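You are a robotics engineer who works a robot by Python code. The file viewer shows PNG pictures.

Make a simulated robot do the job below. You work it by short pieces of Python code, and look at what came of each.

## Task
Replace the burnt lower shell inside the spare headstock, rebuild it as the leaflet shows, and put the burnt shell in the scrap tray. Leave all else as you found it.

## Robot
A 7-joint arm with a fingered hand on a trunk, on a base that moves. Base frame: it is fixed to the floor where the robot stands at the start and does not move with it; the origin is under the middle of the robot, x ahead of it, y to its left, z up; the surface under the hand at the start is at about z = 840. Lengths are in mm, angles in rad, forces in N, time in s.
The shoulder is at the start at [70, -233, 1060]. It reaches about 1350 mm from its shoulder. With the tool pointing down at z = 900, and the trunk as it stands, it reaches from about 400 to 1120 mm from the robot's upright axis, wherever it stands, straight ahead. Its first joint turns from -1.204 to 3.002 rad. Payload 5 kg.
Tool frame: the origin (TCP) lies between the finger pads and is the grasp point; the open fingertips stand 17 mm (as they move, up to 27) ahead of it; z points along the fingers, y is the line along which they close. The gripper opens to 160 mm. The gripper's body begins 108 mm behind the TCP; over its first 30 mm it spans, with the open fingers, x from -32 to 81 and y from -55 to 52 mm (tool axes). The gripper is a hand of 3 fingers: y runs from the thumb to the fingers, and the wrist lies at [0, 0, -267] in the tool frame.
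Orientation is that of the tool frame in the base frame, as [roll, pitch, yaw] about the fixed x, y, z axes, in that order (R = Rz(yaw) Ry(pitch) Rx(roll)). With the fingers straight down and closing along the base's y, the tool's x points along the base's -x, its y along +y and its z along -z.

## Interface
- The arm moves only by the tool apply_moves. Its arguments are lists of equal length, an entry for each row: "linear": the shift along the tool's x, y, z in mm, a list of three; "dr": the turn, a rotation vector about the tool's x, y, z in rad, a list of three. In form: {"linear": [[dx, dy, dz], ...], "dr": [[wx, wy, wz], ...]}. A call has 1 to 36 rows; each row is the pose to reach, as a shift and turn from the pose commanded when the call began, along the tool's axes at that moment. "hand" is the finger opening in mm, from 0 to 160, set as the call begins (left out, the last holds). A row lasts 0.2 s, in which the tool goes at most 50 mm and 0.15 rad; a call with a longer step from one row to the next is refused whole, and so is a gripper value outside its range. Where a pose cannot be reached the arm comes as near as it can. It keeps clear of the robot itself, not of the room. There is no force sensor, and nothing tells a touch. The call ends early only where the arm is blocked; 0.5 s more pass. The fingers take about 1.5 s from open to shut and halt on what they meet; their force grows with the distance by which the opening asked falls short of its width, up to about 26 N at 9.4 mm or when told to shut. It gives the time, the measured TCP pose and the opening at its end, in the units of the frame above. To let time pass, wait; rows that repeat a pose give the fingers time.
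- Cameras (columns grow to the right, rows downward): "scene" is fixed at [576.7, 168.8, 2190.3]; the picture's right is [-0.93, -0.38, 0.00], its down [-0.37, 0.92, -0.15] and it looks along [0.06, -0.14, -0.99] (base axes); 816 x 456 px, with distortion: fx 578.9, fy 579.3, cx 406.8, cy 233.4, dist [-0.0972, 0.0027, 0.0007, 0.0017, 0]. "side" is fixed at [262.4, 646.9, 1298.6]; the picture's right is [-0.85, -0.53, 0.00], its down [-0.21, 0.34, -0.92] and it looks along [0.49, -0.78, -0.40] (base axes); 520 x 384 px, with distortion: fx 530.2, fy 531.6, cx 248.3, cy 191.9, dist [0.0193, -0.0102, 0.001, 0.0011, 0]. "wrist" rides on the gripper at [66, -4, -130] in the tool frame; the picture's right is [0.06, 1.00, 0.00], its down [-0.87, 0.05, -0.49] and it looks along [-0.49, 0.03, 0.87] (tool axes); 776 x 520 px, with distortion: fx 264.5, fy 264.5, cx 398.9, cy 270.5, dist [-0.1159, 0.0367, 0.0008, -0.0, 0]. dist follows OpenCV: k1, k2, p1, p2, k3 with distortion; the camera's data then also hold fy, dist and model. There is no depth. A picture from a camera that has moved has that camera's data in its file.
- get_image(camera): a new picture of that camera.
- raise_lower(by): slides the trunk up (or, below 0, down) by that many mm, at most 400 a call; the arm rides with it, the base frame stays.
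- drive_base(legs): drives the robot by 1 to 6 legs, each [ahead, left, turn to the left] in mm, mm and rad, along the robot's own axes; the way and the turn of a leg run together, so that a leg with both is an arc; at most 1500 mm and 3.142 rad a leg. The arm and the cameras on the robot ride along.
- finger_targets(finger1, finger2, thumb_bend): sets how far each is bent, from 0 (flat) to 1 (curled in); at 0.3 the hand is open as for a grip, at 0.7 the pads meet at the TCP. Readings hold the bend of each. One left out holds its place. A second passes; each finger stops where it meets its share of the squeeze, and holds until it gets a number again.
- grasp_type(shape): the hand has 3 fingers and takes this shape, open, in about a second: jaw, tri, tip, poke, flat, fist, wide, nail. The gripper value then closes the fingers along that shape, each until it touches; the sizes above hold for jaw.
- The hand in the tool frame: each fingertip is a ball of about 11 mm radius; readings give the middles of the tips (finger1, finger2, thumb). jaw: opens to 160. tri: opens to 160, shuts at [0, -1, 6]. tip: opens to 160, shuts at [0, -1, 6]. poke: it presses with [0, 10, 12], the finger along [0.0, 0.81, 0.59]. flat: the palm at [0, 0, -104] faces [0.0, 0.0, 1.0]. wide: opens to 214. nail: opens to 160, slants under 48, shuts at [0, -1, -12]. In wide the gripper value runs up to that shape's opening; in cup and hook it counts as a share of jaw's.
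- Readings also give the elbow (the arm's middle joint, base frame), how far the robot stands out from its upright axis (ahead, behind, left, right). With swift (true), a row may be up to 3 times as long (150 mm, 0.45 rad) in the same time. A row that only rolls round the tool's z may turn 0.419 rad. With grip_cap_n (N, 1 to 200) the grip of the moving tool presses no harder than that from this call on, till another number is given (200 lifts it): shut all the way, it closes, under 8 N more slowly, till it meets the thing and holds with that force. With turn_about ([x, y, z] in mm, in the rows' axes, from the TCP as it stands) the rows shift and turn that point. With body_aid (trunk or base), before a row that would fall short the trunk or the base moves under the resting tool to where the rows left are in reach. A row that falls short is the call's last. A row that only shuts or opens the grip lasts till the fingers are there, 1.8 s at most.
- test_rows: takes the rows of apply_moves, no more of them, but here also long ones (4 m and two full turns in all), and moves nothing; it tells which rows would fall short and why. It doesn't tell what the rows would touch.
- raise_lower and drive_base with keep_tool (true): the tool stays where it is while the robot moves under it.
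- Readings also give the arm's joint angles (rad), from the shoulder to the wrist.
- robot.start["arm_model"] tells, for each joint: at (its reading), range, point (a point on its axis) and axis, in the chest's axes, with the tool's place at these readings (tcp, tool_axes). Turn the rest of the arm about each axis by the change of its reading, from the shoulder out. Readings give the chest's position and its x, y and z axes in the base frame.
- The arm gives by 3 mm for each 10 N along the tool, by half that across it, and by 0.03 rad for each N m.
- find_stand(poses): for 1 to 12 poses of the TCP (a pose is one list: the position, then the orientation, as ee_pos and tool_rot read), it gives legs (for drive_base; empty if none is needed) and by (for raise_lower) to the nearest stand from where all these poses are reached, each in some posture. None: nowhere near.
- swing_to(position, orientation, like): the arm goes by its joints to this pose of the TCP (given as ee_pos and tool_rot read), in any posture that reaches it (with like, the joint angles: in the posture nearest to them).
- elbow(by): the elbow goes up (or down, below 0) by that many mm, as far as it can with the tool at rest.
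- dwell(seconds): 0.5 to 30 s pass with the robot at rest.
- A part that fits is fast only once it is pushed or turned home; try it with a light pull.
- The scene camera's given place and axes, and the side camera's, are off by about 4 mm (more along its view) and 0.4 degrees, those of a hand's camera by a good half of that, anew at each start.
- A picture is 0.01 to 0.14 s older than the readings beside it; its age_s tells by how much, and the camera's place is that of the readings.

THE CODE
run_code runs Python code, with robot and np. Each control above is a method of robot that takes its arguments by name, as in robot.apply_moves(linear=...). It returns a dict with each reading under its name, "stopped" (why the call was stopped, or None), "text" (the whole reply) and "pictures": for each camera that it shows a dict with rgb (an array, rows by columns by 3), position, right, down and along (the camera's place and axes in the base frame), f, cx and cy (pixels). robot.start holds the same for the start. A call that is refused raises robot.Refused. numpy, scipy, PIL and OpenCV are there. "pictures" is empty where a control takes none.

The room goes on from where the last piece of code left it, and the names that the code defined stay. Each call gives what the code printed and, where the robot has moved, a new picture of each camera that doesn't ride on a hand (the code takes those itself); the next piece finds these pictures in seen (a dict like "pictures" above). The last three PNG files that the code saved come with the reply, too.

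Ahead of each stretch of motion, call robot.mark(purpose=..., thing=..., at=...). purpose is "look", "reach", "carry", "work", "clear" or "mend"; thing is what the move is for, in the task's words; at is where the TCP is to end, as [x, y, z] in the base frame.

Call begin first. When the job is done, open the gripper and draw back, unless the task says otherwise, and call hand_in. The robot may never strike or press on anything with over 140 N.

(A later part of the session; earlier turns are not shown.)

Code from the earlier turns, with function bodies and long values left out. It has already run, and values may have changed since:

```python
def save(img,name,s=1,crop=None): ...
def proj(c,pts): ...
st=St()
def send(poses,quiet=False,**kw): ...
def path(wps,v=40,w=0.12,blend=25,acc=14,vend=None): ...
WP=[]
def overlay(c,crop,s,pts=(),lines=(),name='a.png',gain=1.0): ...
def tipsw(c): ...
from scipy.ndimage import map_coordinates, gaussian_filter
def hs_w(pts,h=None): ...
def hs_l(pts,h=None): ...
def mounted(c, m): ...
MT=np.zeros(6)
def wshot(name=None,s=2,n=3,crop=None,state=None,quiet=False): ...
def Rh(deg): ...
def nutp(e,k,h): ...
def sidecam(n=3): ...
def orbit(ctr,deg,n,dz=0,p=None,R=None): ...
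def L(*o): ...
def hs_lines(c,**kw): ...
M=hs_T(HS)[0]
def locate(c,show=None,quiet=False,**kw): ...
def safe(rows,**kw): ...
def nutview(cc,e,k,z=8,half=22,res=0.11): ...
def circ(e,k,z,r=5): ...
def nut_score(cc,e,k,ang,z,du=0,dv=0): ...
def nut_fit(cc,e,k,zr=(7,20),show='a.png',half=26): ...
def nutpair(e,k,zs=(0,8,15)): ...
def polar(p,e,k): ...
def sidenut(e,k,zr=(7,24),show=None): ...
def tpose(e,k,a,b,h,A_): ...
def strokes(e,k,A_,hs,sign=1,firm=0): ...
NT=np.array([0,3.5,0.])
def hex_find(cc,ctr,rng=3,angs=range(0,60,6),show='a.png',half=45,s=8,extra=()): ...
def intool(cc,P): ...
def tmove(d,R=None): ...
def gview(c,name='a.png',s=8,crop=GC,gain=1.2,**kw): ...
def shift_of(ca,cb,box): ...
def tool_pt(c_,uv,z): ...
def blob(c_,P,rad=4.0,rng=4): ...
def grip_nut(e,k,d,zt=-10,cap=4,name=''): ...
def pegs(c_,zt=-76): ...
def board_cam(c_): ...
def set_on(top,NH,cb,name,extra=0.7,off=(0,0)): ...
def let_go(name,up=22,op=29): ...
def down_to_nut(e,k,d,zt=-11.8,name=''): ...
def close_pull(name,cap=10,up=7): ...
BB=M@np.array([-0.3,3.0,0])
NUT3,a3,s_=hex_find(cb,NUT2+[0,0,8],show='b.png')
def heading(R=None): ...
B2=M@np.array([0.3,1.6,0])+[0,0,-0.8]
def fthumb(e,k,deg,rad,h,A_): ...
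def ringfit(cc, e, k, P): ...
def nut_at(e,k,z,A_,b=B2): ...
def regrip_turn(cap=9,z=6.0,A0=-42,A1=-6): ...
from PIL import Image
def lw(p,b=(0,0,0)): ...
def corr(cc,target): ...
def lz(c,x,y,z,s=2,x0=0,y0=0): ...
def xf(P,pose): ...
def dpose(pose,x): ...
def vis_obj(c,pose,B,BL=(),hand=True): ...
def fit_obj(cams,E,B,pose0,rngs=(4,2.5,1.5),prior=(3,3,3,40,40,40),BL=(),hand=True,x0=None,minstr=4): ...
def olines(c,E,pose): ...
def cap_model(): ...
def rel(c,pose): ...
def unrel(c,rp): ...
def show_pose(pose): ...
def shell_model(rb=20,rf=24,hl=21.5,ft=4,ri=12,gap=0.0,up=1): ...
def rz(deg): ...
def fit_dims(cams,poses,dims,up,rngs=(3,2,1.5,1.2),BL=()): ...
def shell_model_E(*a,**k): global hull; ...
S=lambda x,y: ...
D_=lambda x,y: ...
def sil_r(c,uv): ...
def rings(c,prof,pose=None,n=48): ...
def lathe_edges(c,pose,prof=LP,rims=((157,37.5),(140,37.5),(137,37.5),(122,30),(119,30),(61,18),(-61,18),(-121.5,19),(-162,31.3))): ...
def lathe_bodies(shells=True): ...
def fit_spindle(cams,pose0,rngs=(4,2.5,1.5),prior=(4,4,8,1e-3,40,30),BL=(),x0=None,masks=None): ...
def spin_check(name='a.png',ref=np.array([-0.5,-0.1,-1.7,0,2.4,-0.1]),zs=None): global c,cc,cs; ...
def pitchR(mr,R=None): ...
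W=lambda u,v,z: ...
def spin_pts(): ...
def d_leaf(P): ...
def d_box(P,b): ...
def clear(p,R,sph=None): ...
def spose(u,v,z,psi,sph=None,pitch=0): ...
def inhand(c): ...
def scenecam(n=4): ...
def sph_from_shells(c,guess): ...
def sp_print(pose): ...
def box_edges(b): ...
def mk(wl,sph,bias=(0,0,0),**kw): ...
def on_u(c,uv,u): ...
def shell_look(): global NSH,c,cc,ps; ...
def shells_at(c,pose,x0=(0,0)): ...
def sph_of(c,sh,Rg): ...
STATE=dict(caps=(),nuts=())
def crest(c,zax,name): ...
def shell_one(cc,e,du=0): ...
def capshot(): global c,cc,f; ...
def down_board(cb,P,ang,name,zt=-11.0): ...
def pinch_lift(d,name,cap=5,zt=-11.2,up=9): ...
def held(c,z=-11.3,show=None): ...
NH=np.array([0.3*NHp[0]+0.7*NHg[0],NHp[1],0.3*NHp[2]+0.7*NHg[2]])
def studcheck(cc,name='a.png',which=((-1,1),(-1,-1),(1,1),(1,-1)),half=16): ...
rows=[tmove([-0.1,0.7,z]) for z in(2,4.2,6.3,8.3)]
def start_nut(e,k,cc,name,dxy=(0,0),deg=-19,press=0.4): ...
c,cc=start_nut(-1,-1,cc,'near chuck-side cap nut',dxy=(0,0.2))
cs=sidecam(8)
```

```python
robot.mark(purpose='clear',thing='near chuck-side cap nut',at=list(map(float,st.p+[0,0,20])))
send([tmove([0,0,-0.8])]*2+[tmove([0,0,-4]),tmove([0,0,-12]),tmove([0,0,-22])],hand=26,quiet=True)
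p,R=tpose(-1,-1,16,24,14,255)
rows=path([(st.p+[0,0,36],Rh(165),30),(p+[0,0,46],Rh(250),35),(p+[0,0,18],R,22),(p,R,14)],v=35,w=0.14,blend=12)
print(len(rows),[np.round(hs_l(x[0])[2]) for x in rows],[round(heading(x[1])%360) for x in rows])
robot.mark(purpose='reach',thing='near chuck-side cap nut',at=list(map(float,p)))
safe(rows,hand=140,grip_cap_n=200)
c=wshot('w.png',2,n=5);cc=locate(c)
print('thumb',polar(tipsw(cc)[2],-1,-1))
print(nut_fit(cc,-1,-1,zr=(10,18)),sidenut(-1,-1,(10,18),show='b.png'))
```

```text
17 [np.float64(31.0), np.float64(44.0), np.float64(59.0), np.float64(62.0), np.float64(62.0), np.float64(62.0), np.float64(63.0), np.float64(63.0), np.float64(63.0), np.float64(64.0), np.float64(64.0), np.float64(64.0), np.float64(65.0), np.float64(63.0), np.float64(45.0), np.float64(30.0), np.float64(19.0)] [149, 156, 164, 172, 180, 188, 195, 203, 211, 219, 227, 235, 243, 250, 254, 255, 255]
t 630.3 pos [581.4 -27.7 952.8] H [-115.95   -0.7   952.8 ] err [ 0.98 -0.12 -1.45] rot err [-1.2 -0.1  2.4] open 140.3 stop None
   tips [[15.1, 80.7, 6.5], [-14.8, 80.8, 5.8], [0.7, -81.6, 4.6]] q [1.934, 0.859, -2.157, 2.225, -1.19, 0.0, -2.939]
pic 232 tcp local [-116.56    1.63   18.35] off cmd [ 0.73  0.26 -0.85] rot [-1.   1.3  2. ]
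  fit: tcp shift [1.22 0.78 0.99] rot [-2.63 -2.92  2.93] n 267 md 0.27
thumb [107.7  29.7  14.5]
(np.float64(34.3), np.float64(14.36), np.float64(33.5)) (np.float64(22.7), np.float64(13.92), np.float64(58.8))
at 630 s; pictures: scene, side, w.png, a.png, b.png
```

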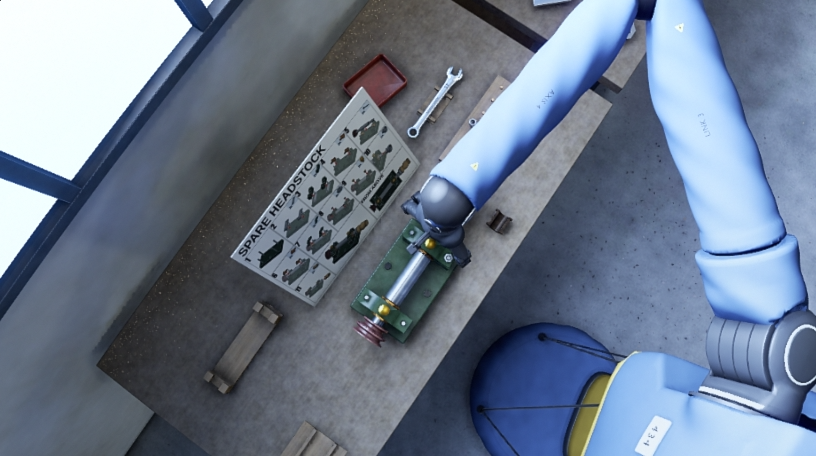

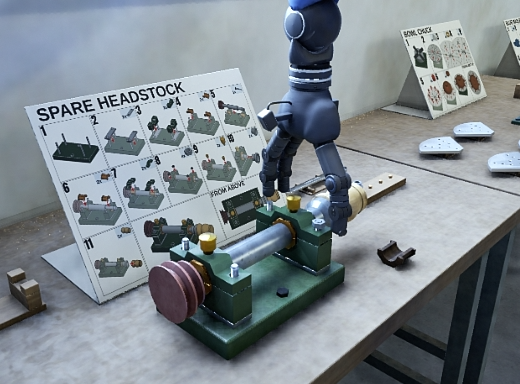

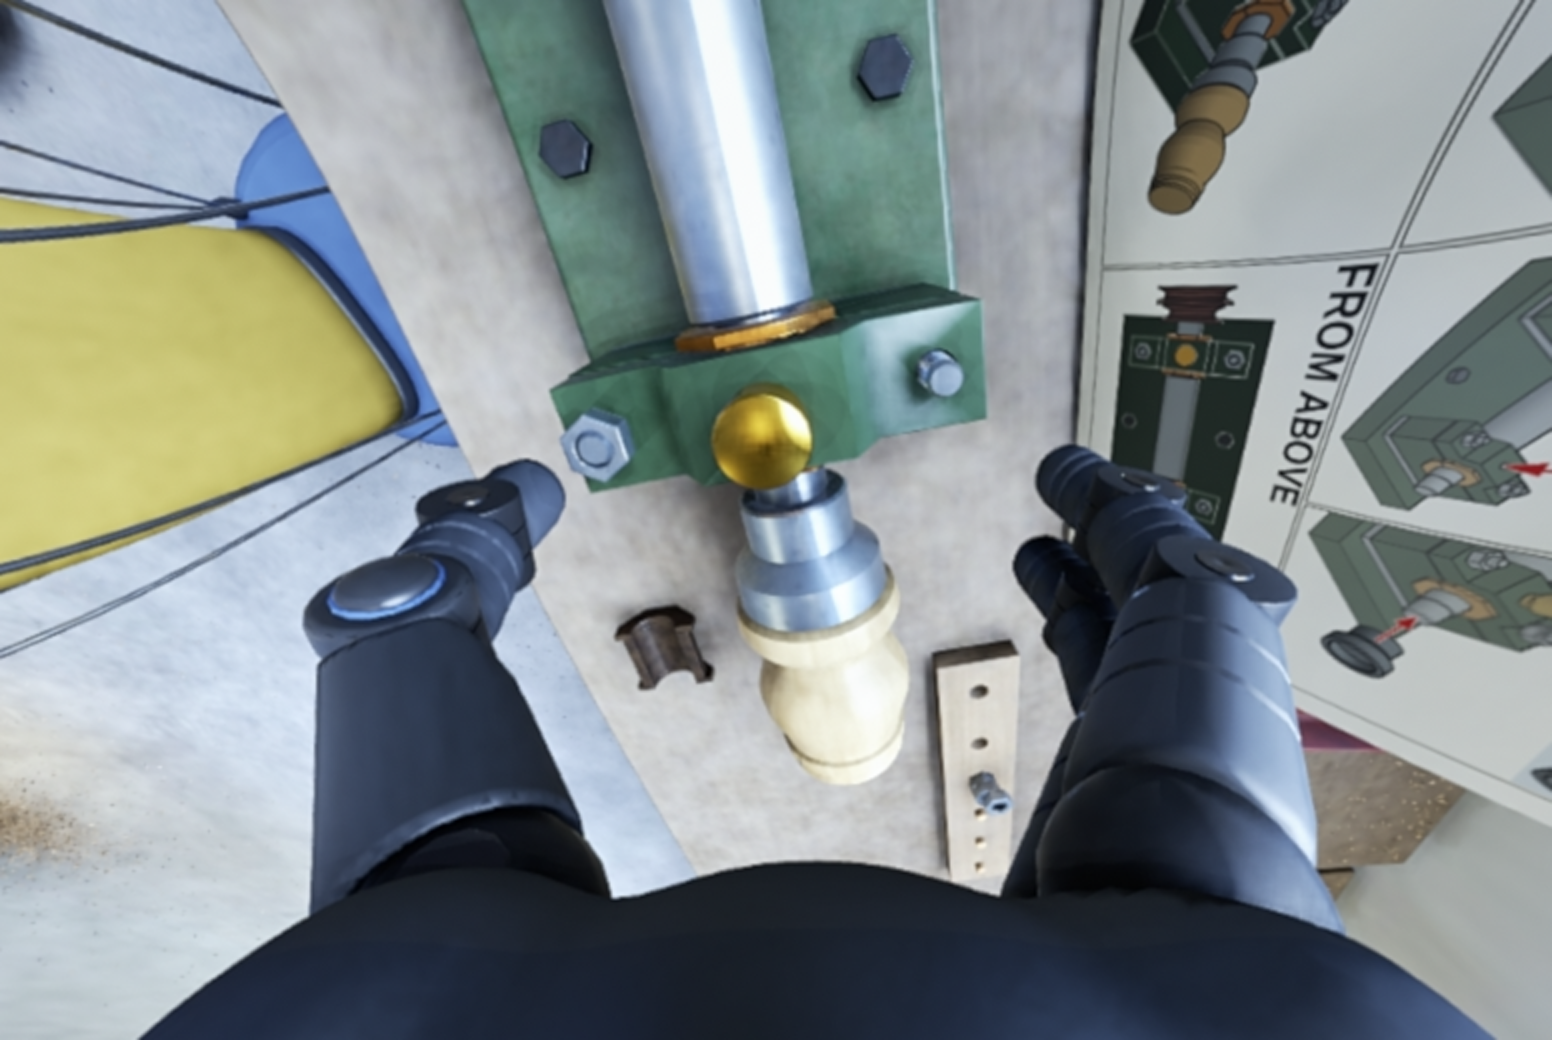

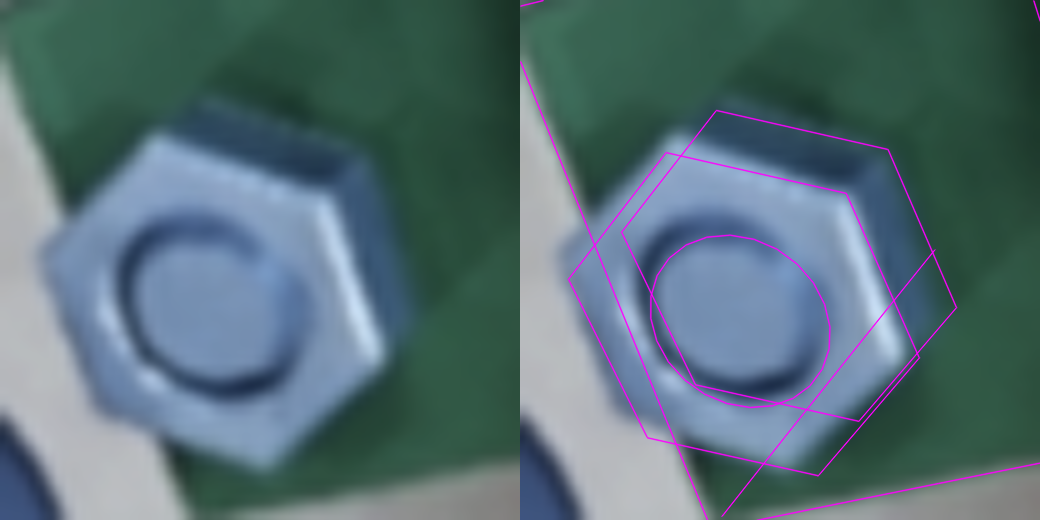

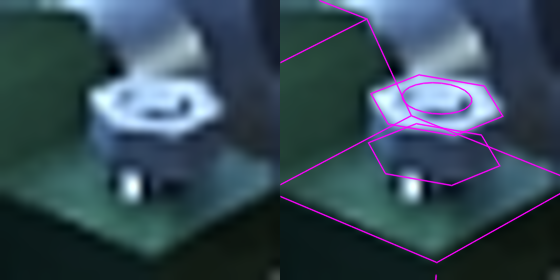

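```python
def spin(e,k,A_,hs,name,firm=1.2,zr=(7,16)):
    rows=strokes(e,k,A_,hs,sign=-1,firm=firm)
    rows=rows[1:]+[tpose(e,k,16,24,hs[-1],A_)]
    robot.mark(purpose='work',thing=name,at=list(map(float,rows[-1][0])))
    r=safe(rows,quiet=True)
    c=wshot(n=5,quiet=True);cc=locate(c,quiet=True)
    print('t',r['t'],'thumb',polar(tipsw(cc)[2],e,k),'wrist',nut_fit(cc,e,k,zr=zr),'side',sidenut(e,k,zr,show='b.png'))
    return c,cc
c,cc=spin(-1,-1,255,[14,14,14],'near chuck-side cap nut')
```

```text
t 636.8 thumb [107.8  29.6  14.4] wrist (np.float64(26.1), np.float64(11.56), np.float64(32.7)) side (np.float64(18.4), np.float64(12.35), np.float64(58.9))
at 637 s; pictures: scene, side, a.png, b.png
```

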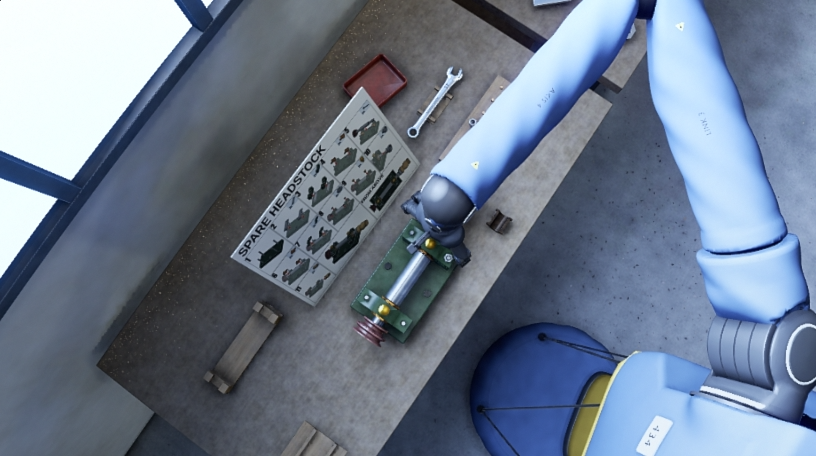

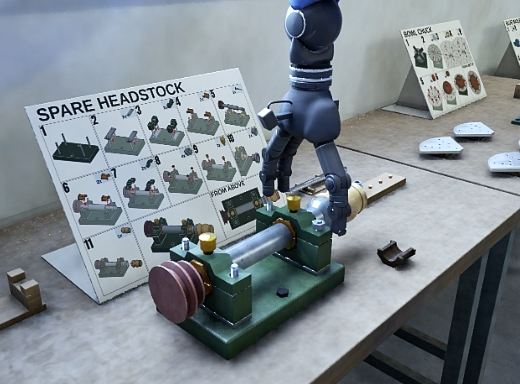

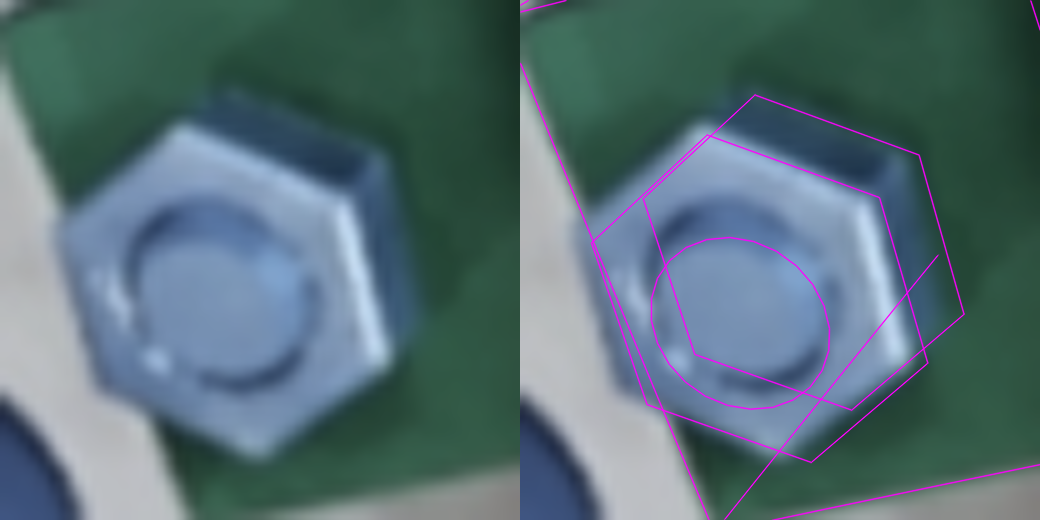

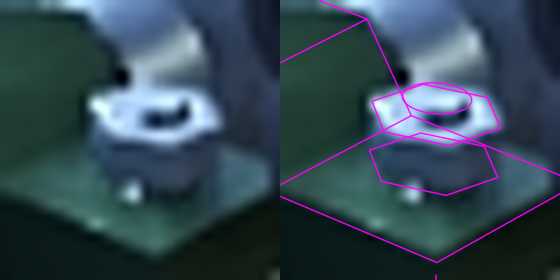

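```python
c,cc=spin(-1,-1,255,[13.7,13.5,13.3],'near chuck-side cap nut')
c,cc=spin(-1,-1,255,[13.2,13,13],'near chuck-side cap nut')
```

```text
t 643.2 thumb [108.7  27.8  13.4] wrist (np.float64(22.3), np.float64(10.3), np.float64(32.4)) side (np.float64(13.9), np.float64(11.2), np.float64(57.9))
t 649.6 thumb [109.6  30.2  13.2] wrist (np.float64(31.5), np.float64(8.3), np.float64(37.1)) side (np.float64(26.9), np.float64(9.47), np.float64(55.4))
at 650 s; pictures: scene, side, a.png, b.png
```

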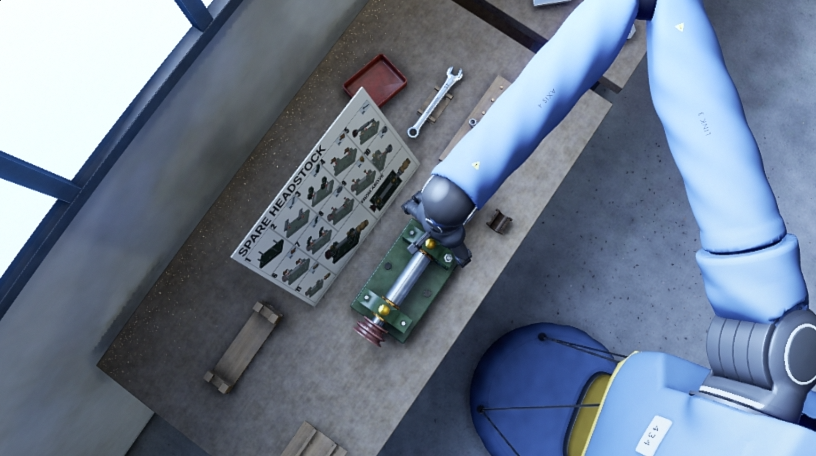

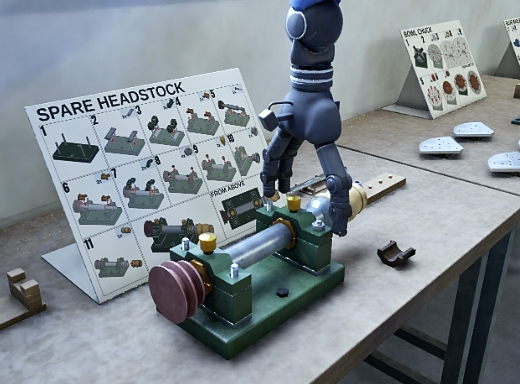

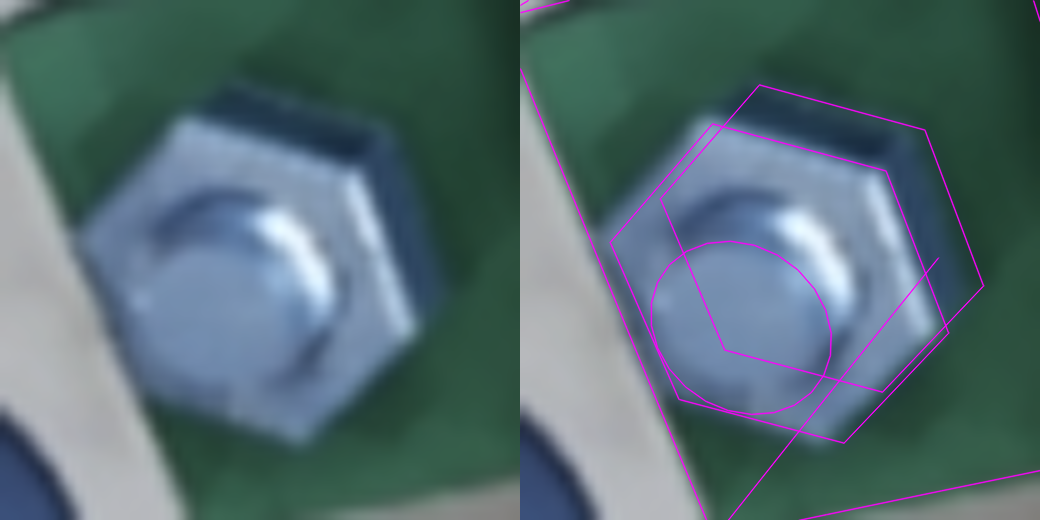

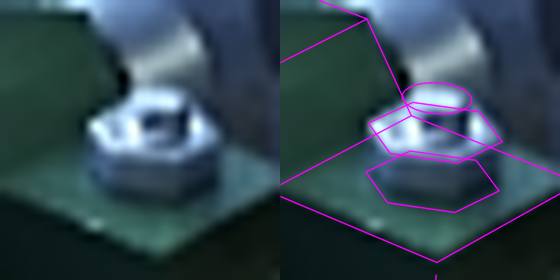

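```python
c,cc=spin(-1,-1,255,[13,13,13],'near chuck-side cap nut',zr=(6,12))
save(np.hstack(nutpair(-1,-1)),'c.png',2)
```

```text
t 656.1 thumb [109.1  28.8  14.1] wrist (np.float64(27.1), np.float64(7.1), np.float64(38.7)) side (np.float64(28.7), np.float64(8.12), np.float64(52.9))
at 656 s; pictures: scene, side, a.png, b.png, c.png
```

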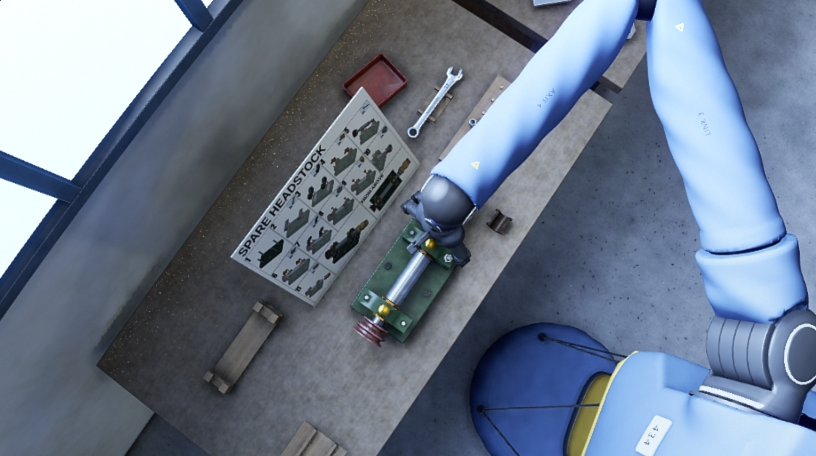

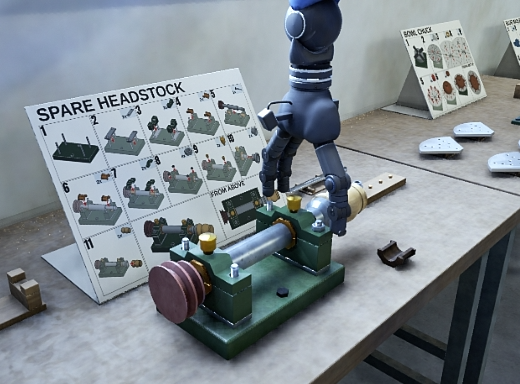

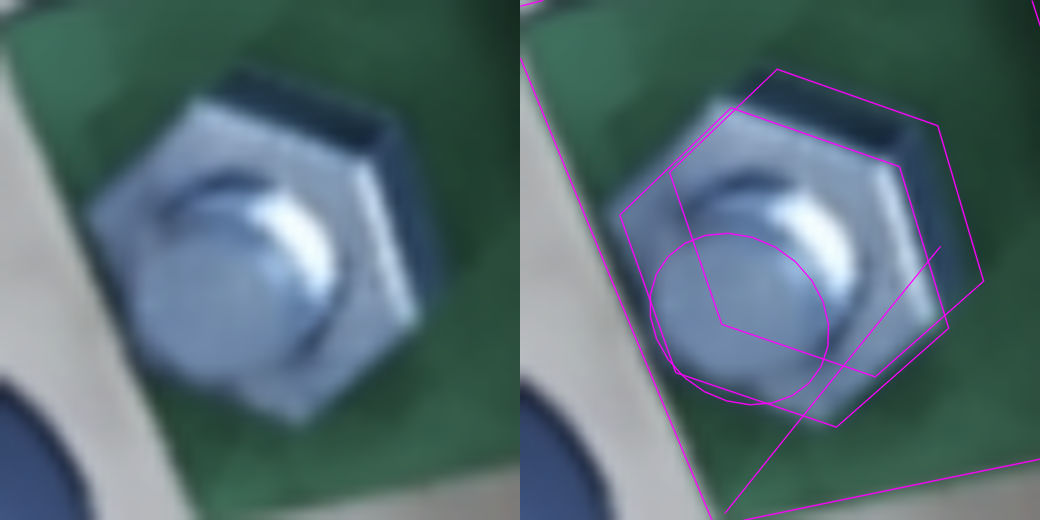

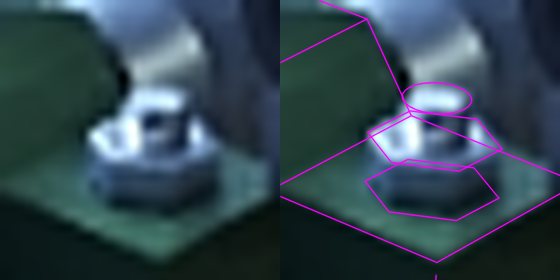

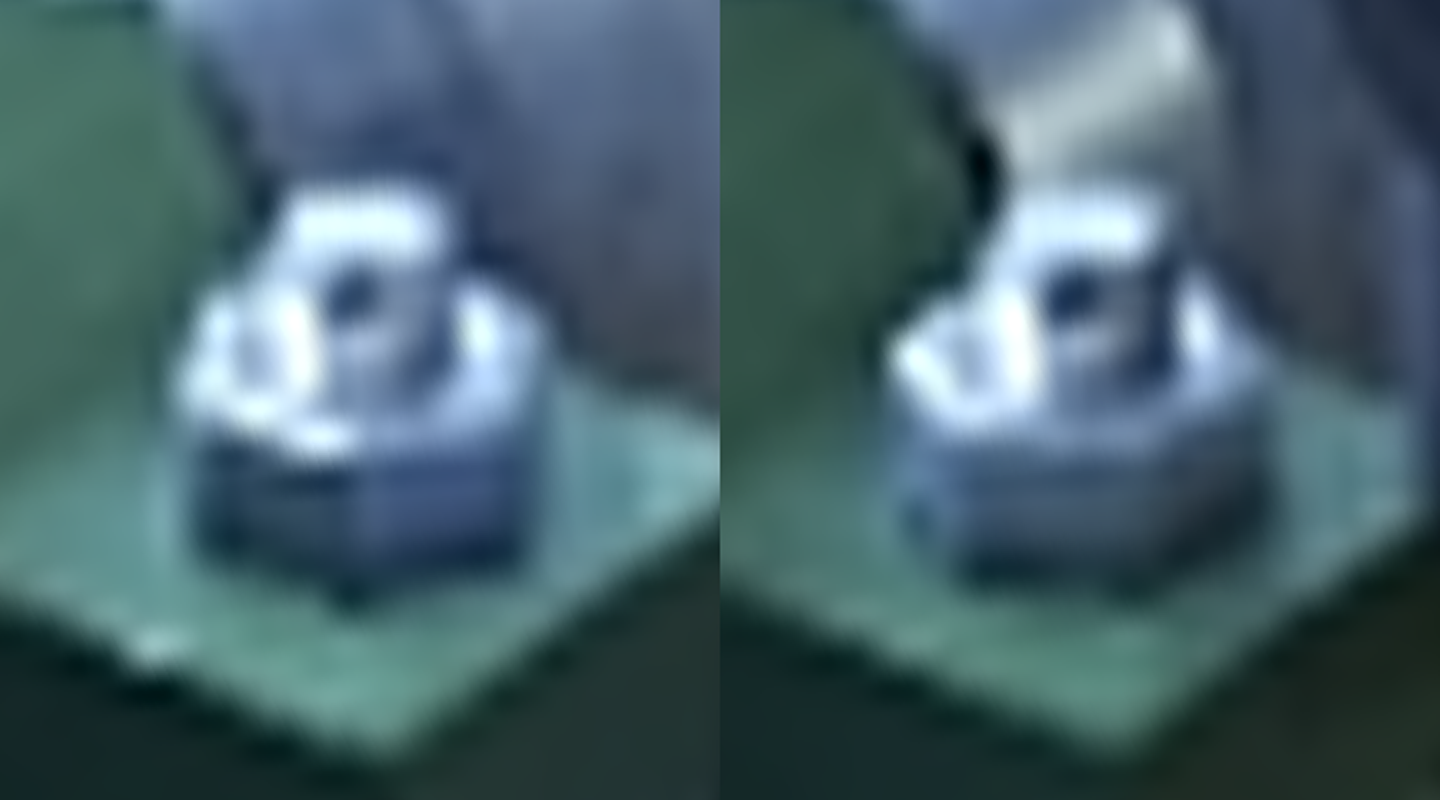

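```python
cprev=cc
c,cc=spin(-1,-1,255,[13],'near chuck-side cap nut',zr=(6,12))
save(np.hstack([nutview(cprev,-1,-1,8,half=16,res=0.06),nutview(cc,-1,-1,8,half=16,res=0.06)]),'c.png')
```

```text
t 658.6 thumb [107.9  29.2  13.3] wrist (np.float64(15.0), np.float64(6.8), np.float64(37.5)) side (np.float64(25.8), np.float64(8.06), np.float64(53.5))
at 659 s; pictures: scene, side, a.png, b.png, c.png
```

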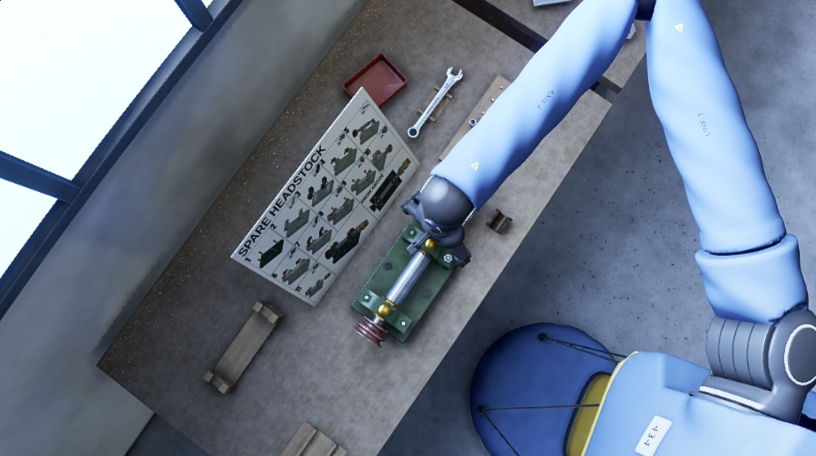

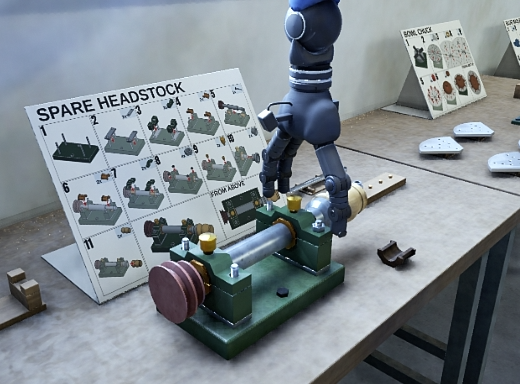

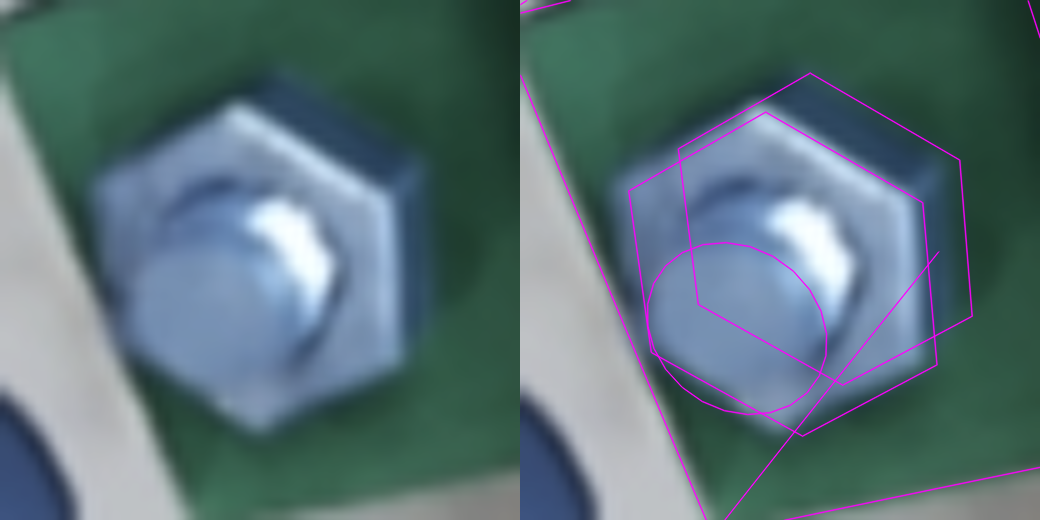

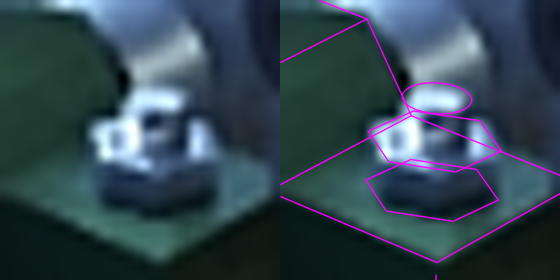

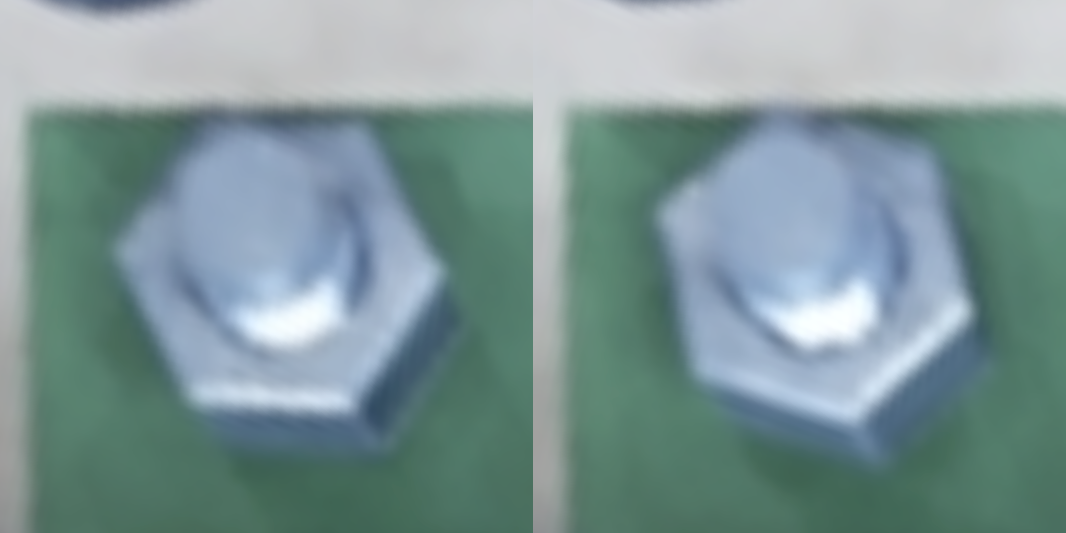

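```python
cprev=cc
c,cc=spin(-1,-1,255,[13],'near chuck-side cap nut',zr=(6,12))
save(np.hstack([nutview(cprev,-1,-1,8,half=16,res=0.06),nutview(cc,-1,-1,8,half=16,res=0.06)]),'c.png')
```

```text
t 661.2 thumb [106.2  30.3  14.7] wrist (np.float64(13.4), np.float64(6.26), np.float64(32.9)) side (np.float64(26.9), np.float64(8.0), np.float64(53.4))
at 661 s; pictures: scene, side, a.png, b.png, c.png
```

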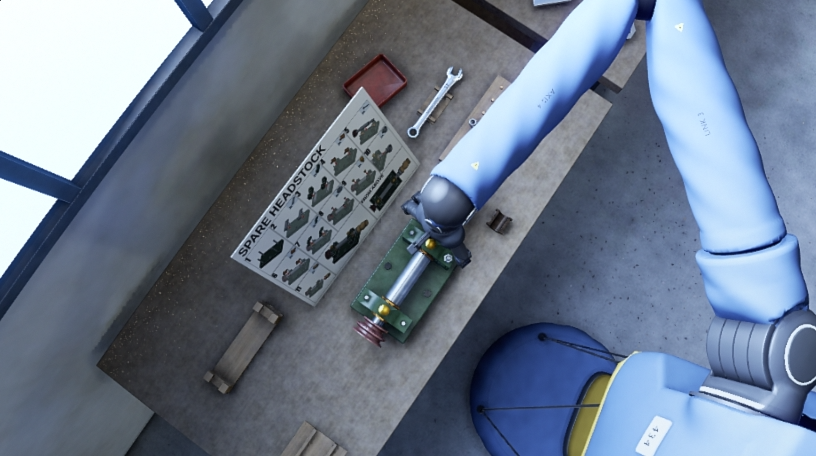

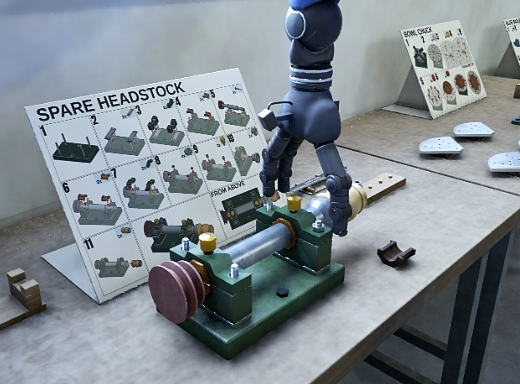

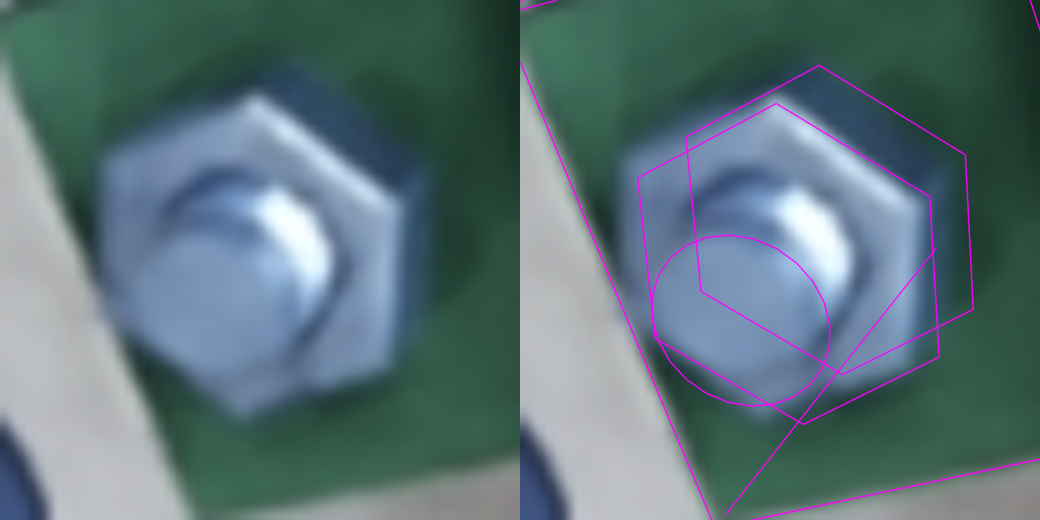

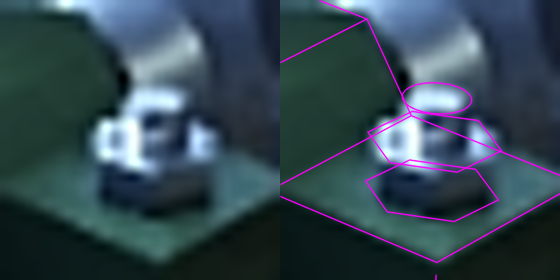

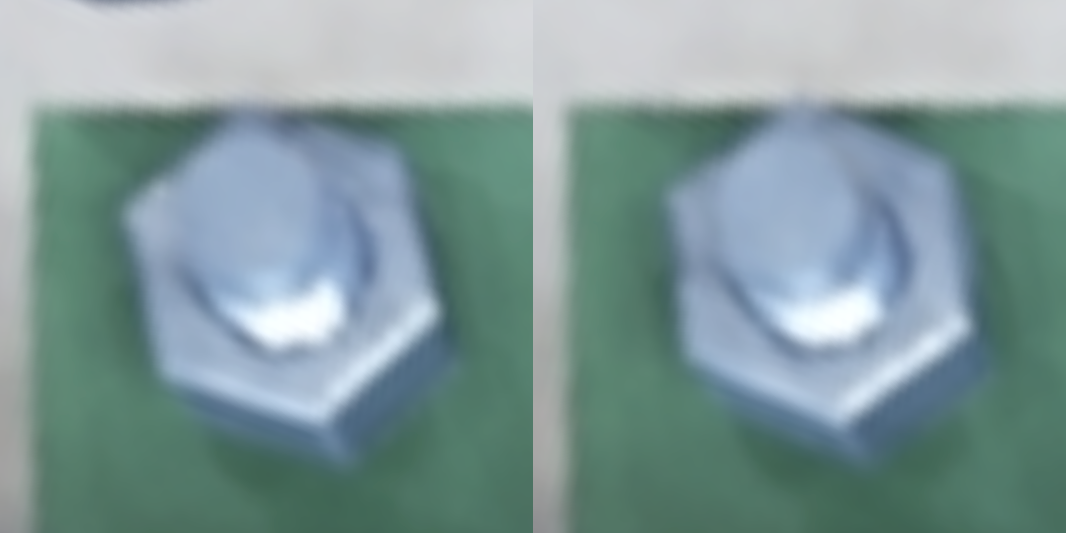

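```python
STATE['nuts']=((-1,-1),)
robot.mark(purpose='clear',thing='near chuck-side cap nut',at=list(map(float,st.p+[0,0,35])))
safe(path([(st.p+[0,0,38]+M@np.array([-12,0,0]),Rh(250),25)],v=25,acc=14),quiet=True)
R=Rh(119);p=NUT3+[0,0,7]-R@NT-BB
rows=path([(hs_w([-200,25,62]),Rh(205),35),(hs_w([-320,62,42]),Rh(150),38),(p+[0,0,32],Rh(122),30),(p,R,16)],v=38,w=0.14,blend=18,acc=11)
print(len(rows))
robot.mark(purpose='reach',thing='far chuck-side cap nut',at=list(map(float,p-[0,0,18])))
r=safe(rows,hand=30)
c=wshot(n=5);cb=board_cam(c)
P,a,s_=hex_find(cb,NUT3+[0,0,0.4],rng=4,show='a.png');print(hs_l(P),a,s_,'in tool',intool(cb,P))
if s_>28:
    cb,P,a,d=down_board(cb,P,a,'far chuck-side cap nut')
```

```text
21
t 666.8 pos [ 605.1 -313.6  882.8] H [-389.78   84.86  882.8 ] err [ 2.62  1.48 -2.25] rot err [ 0.7 -2.5  6.1] open 30.5 stop None
   tips [[15.0, 25.7, -11.3], [-15.2, 26.0, -12.0], [-0.8, -27.3, -13.1]] q [1.901, 1.26, -2.227, 1.913, -1.216, -0.024, -1.25]
pic 239 tcp local [-391.06   87.8   -49.63] off cmd [2.3  3.16 0.37] rot [ 0.6 -0.9  4.5]
  board fit: spacing 40.0 dz 0.0 shift [-0.59  0.54  0.  ]
[-393.88   86.66  -56.6 ] 59.21506061653483 35.12017288386916 in tool [1.13 2.56 6.97]
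  board fit: spacing 39.87 dz 0.27 shift [-0.29  1.25  0.  ]
down: nut [-393.9    86.69  -56.6 ] 0 34 in tool [  0.02   3.38 -11.3 ] raw [  0.88   2.43 -11.57] [[15.0, 25.7, -11.3], [-15.2, 26.0, -12.0], [-0.8, -27.3, -13.1]]
at 668 s; pictures: scene, side, a.png
```

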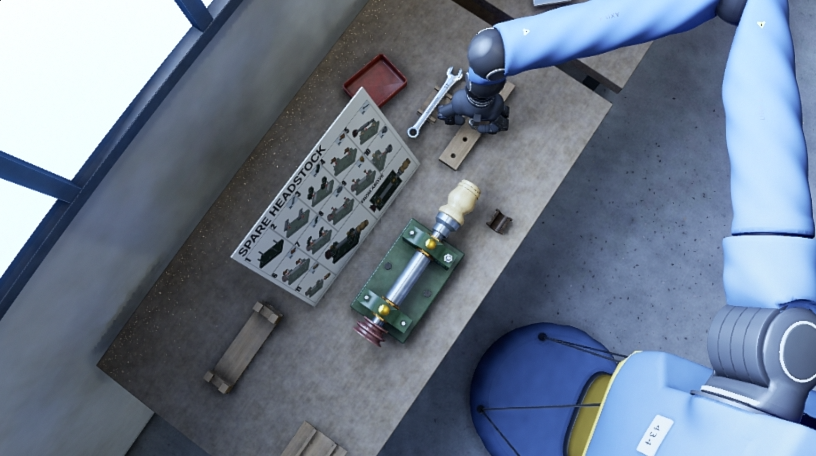

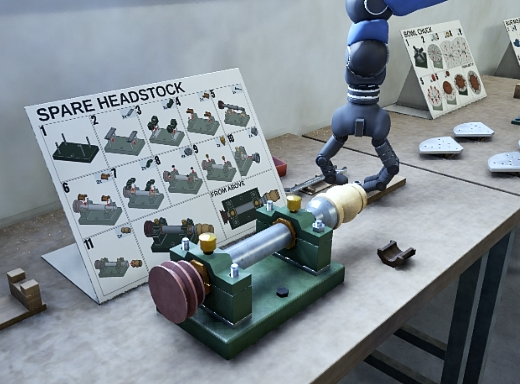

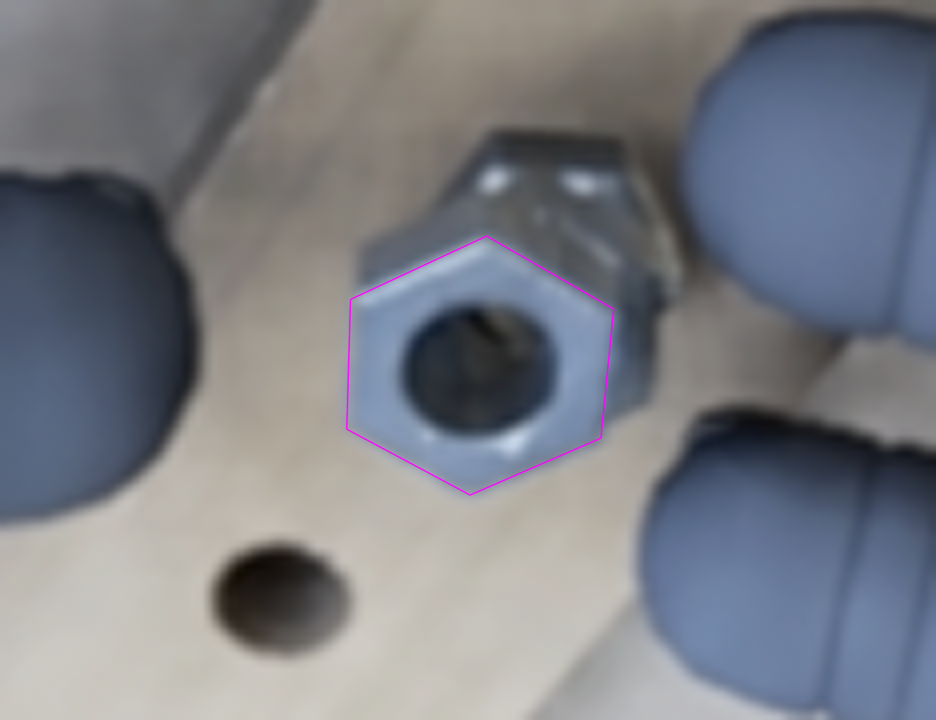

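```python
c=pinch_lift(d+[0,1.5,0],'far chuck-side cap nut')
def hole(c,z=-11.3,show=None,rad=5.5):
    P,s_=None,None
    best=None
    from scipy.optimize import minimize
    nut_score(c,1,1,0,8) if 'gm' not in c else None
    def f(x):
        ts=np.radians(np.arange(0,360,12));E=np.stack([np.cos(ts),np.sin(ts),0*ts],1)
        Q=c['tcp']+(np.array([x[0],x[1],z])+E*rad)@c['R'].T;uv=proj(c,Q);n=proj(c,Q+0.1*E@c['R'].T)-uv;n/=np.linalg.norm(n,axis=1)[:,None]
        g=sum(map_coordinates(c['gx'][j],[uv[:,1],uv[:,0]],order=1)*n[:,0]+map_coordinates(c['gy'][j],[uv[:,1],uv[:,0]],order=1)*n[:,1] for j in range(3))
        return -np.mean(np.sign(g)*np.sqrt(np.abs(g)))
    b=min((f([u,v]),u,v) for u in np.arange(-2,2.1,.5) for v in np.arange(0.5,5.1,.5))
    r=minimize(f,b[1:],method='Nelder-Mead');d=np.array([r.x[0],r.x[1],z])
    if show:
        ts=np.radians(np.arange(0,361,12));gview(c,show,lines=[proj(c,c['tcp']+(d+np.stack([np.cos(ts),np.sin(ts),0*ts],1)*rad)@c['R'].T)])
    return d,round(-r.fun,1)
print(hole(mounted(WP[228],MT)),hole(c,show='b.png'))
```

```text
t 669.1 pos [ 604.3 -316.3  866.7] H [-392.58   84.67  866.7 ] err [ 1.95 -0.11 -0.47] rot err [ 1.3 -4.4  6.8] open 4.2 stop None
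   tips [[15.1, 10.2, -11.1], [-15.4, 10.7, -10.5], [-0.5, -17.6, -12.0]] q [1.805, 1.269, -2.152, 1.895, -1.21, -0.054, -1.269]
t 670.2 pos [ 604.3 -317.1  876.1] H [-393.37   84.85  876.1 ] err [ 1.95 -0.91 -0.07] rot err [ 1.3 -4.4  6.8] open 4.7 stop None
   tips [[14.9, 11.4, -11.7], [-14.8, 11.4, -11.4], [0.5, -16.0, -14.4]] q [1.815, 1.272, -2.143, 1.901, -1.225, -0.049, -1.265]
(array([  0.17,   2.43, -11.3 ]), np.float64(7.5)) (array([  0.03,   2.38, -11.3 ]), np.float64(6.7))
at 670 s; pictures: scene, side, a.png, b.png
```

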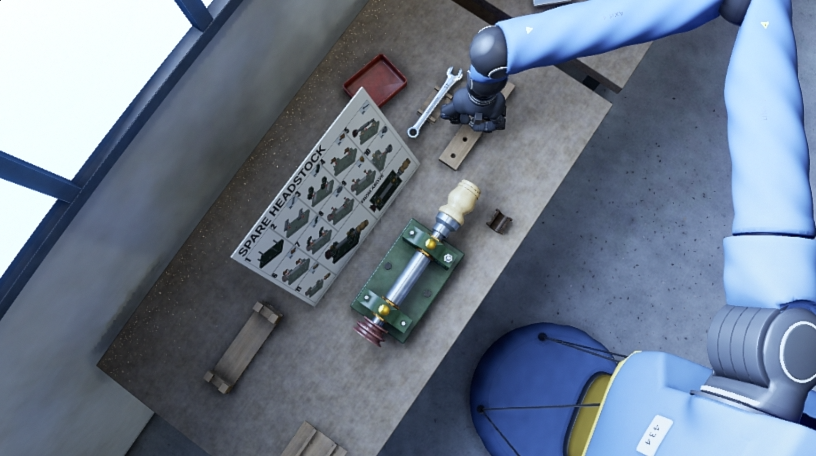

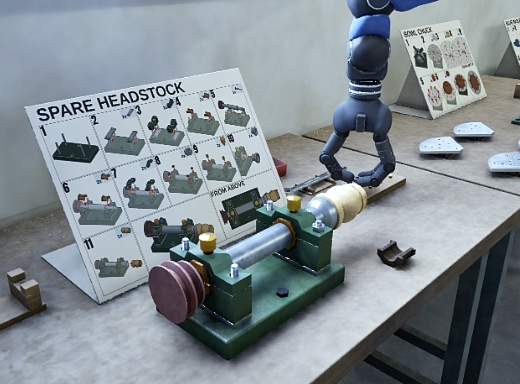

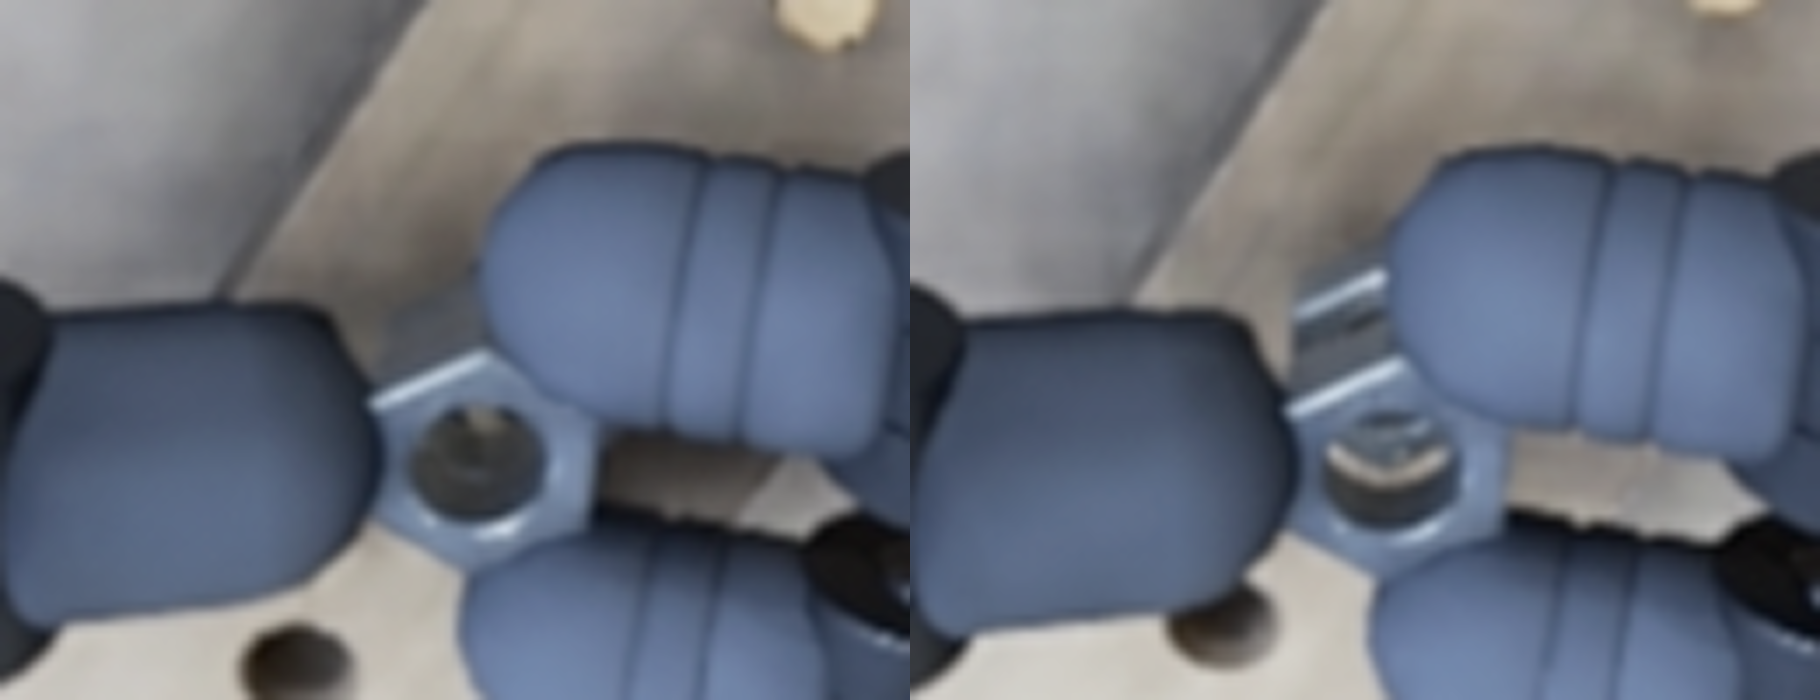

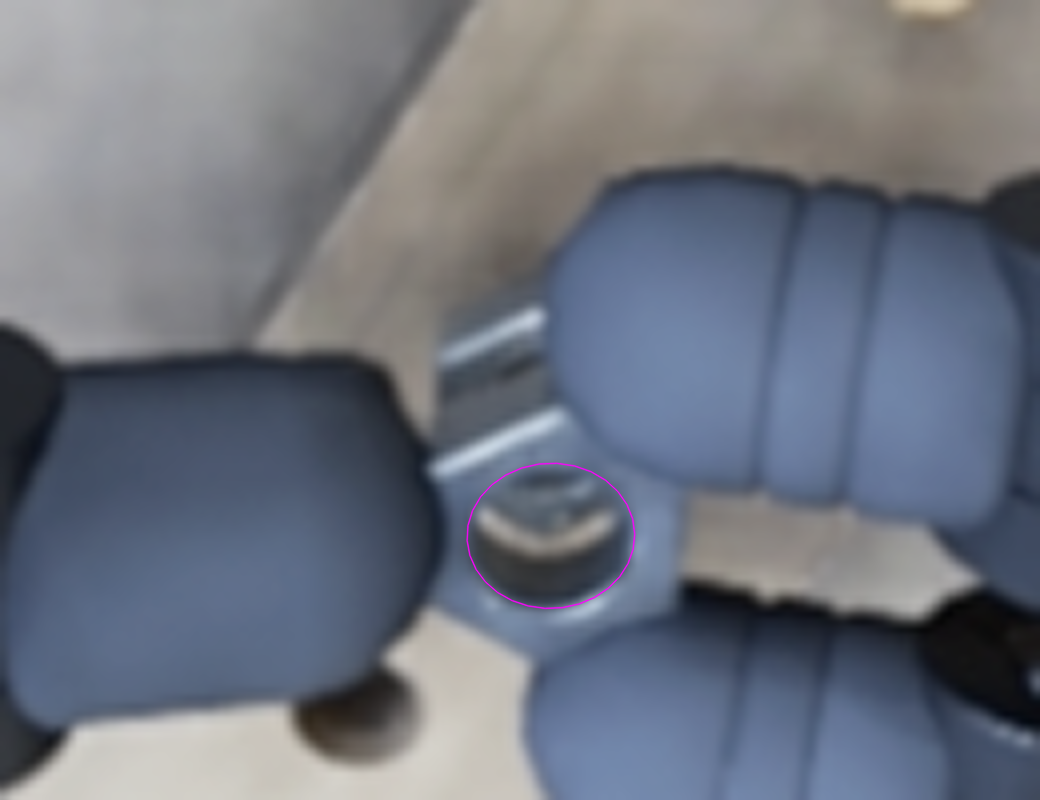

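```python
NH=np.array([0.1,2.4,-11.1])
R=Rh(213);p=nutp(-1,1,15+8+5)+M@np.array([0.3,-0.6,0])-R@NH-B2
rows=path([(st.p+[0,0,30],st.R,22),(hs_w([-350,75,38]),Rh(140),38),(hs_w([-220,58,58]),Rh(178),42),(p+[0,0,40],Rh(208),36),(p+[0,0,16],R,20),(p,R,10)],v=42,w=0.14,blend=16,acc=10)
print(len(rows))
robot.mark(purpose='carry',thing='far chuck-side cap nut',at=list(map(float,p-[0,0,14])))
safe(rows,grip_cap_n=4)
c=wshot(n=6);cc=locate(c);print(hole(cc))
print('stud top in tool',intool(cc,nutp(-1,1,15)),'corrected',intool(cc,nutp(-1,1,15)+M@np.array([0.3,-0.6,0])),'NH',NH)
studcheck(cc,'b.png')
gview(cc,'a.png',lines=[proj(cc,circ(-1,1,15)),proj(cc,circ(-1,1,0))]+hs_lines(cc,nuts=()))
```

```text
18
t 674.3 pos [631.9  -3.7 951.4] H [-81.5   43.34 951.4 ] err [ 2.06 -0.44 -1.35] rot err [-5.9 -0.1  3.4] open 4.6 stop None
   tips [[14.9, 11.4, -11.7], [-15.0, 11.6, -11.9], [0.6, -16.3, -12.7]] q [1.848, 0.799, -2.051, 2.108, -1.243, 0.017, -2.239]
pic 243 tcp local [-81.94  45.74  17.08] off cmd [ 1.    1.33 -0.62] rot [-4.7  1.6  4.8]
  fit: tcp shift [0.95 0.31 0.17] rot [ 0.17 -0.91  2.11] n 345 md 0.29
(array([  0.2 ,   2.59, -11.3 ]), np.float64(8.7))
stud top in tool [-0.51  4.33  2.27] corrected [-0.85  3.75  2.27] NH [  0.1   2.4 -11.1]
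at 674 s; pictures: scene, side, b.png, a.png
```

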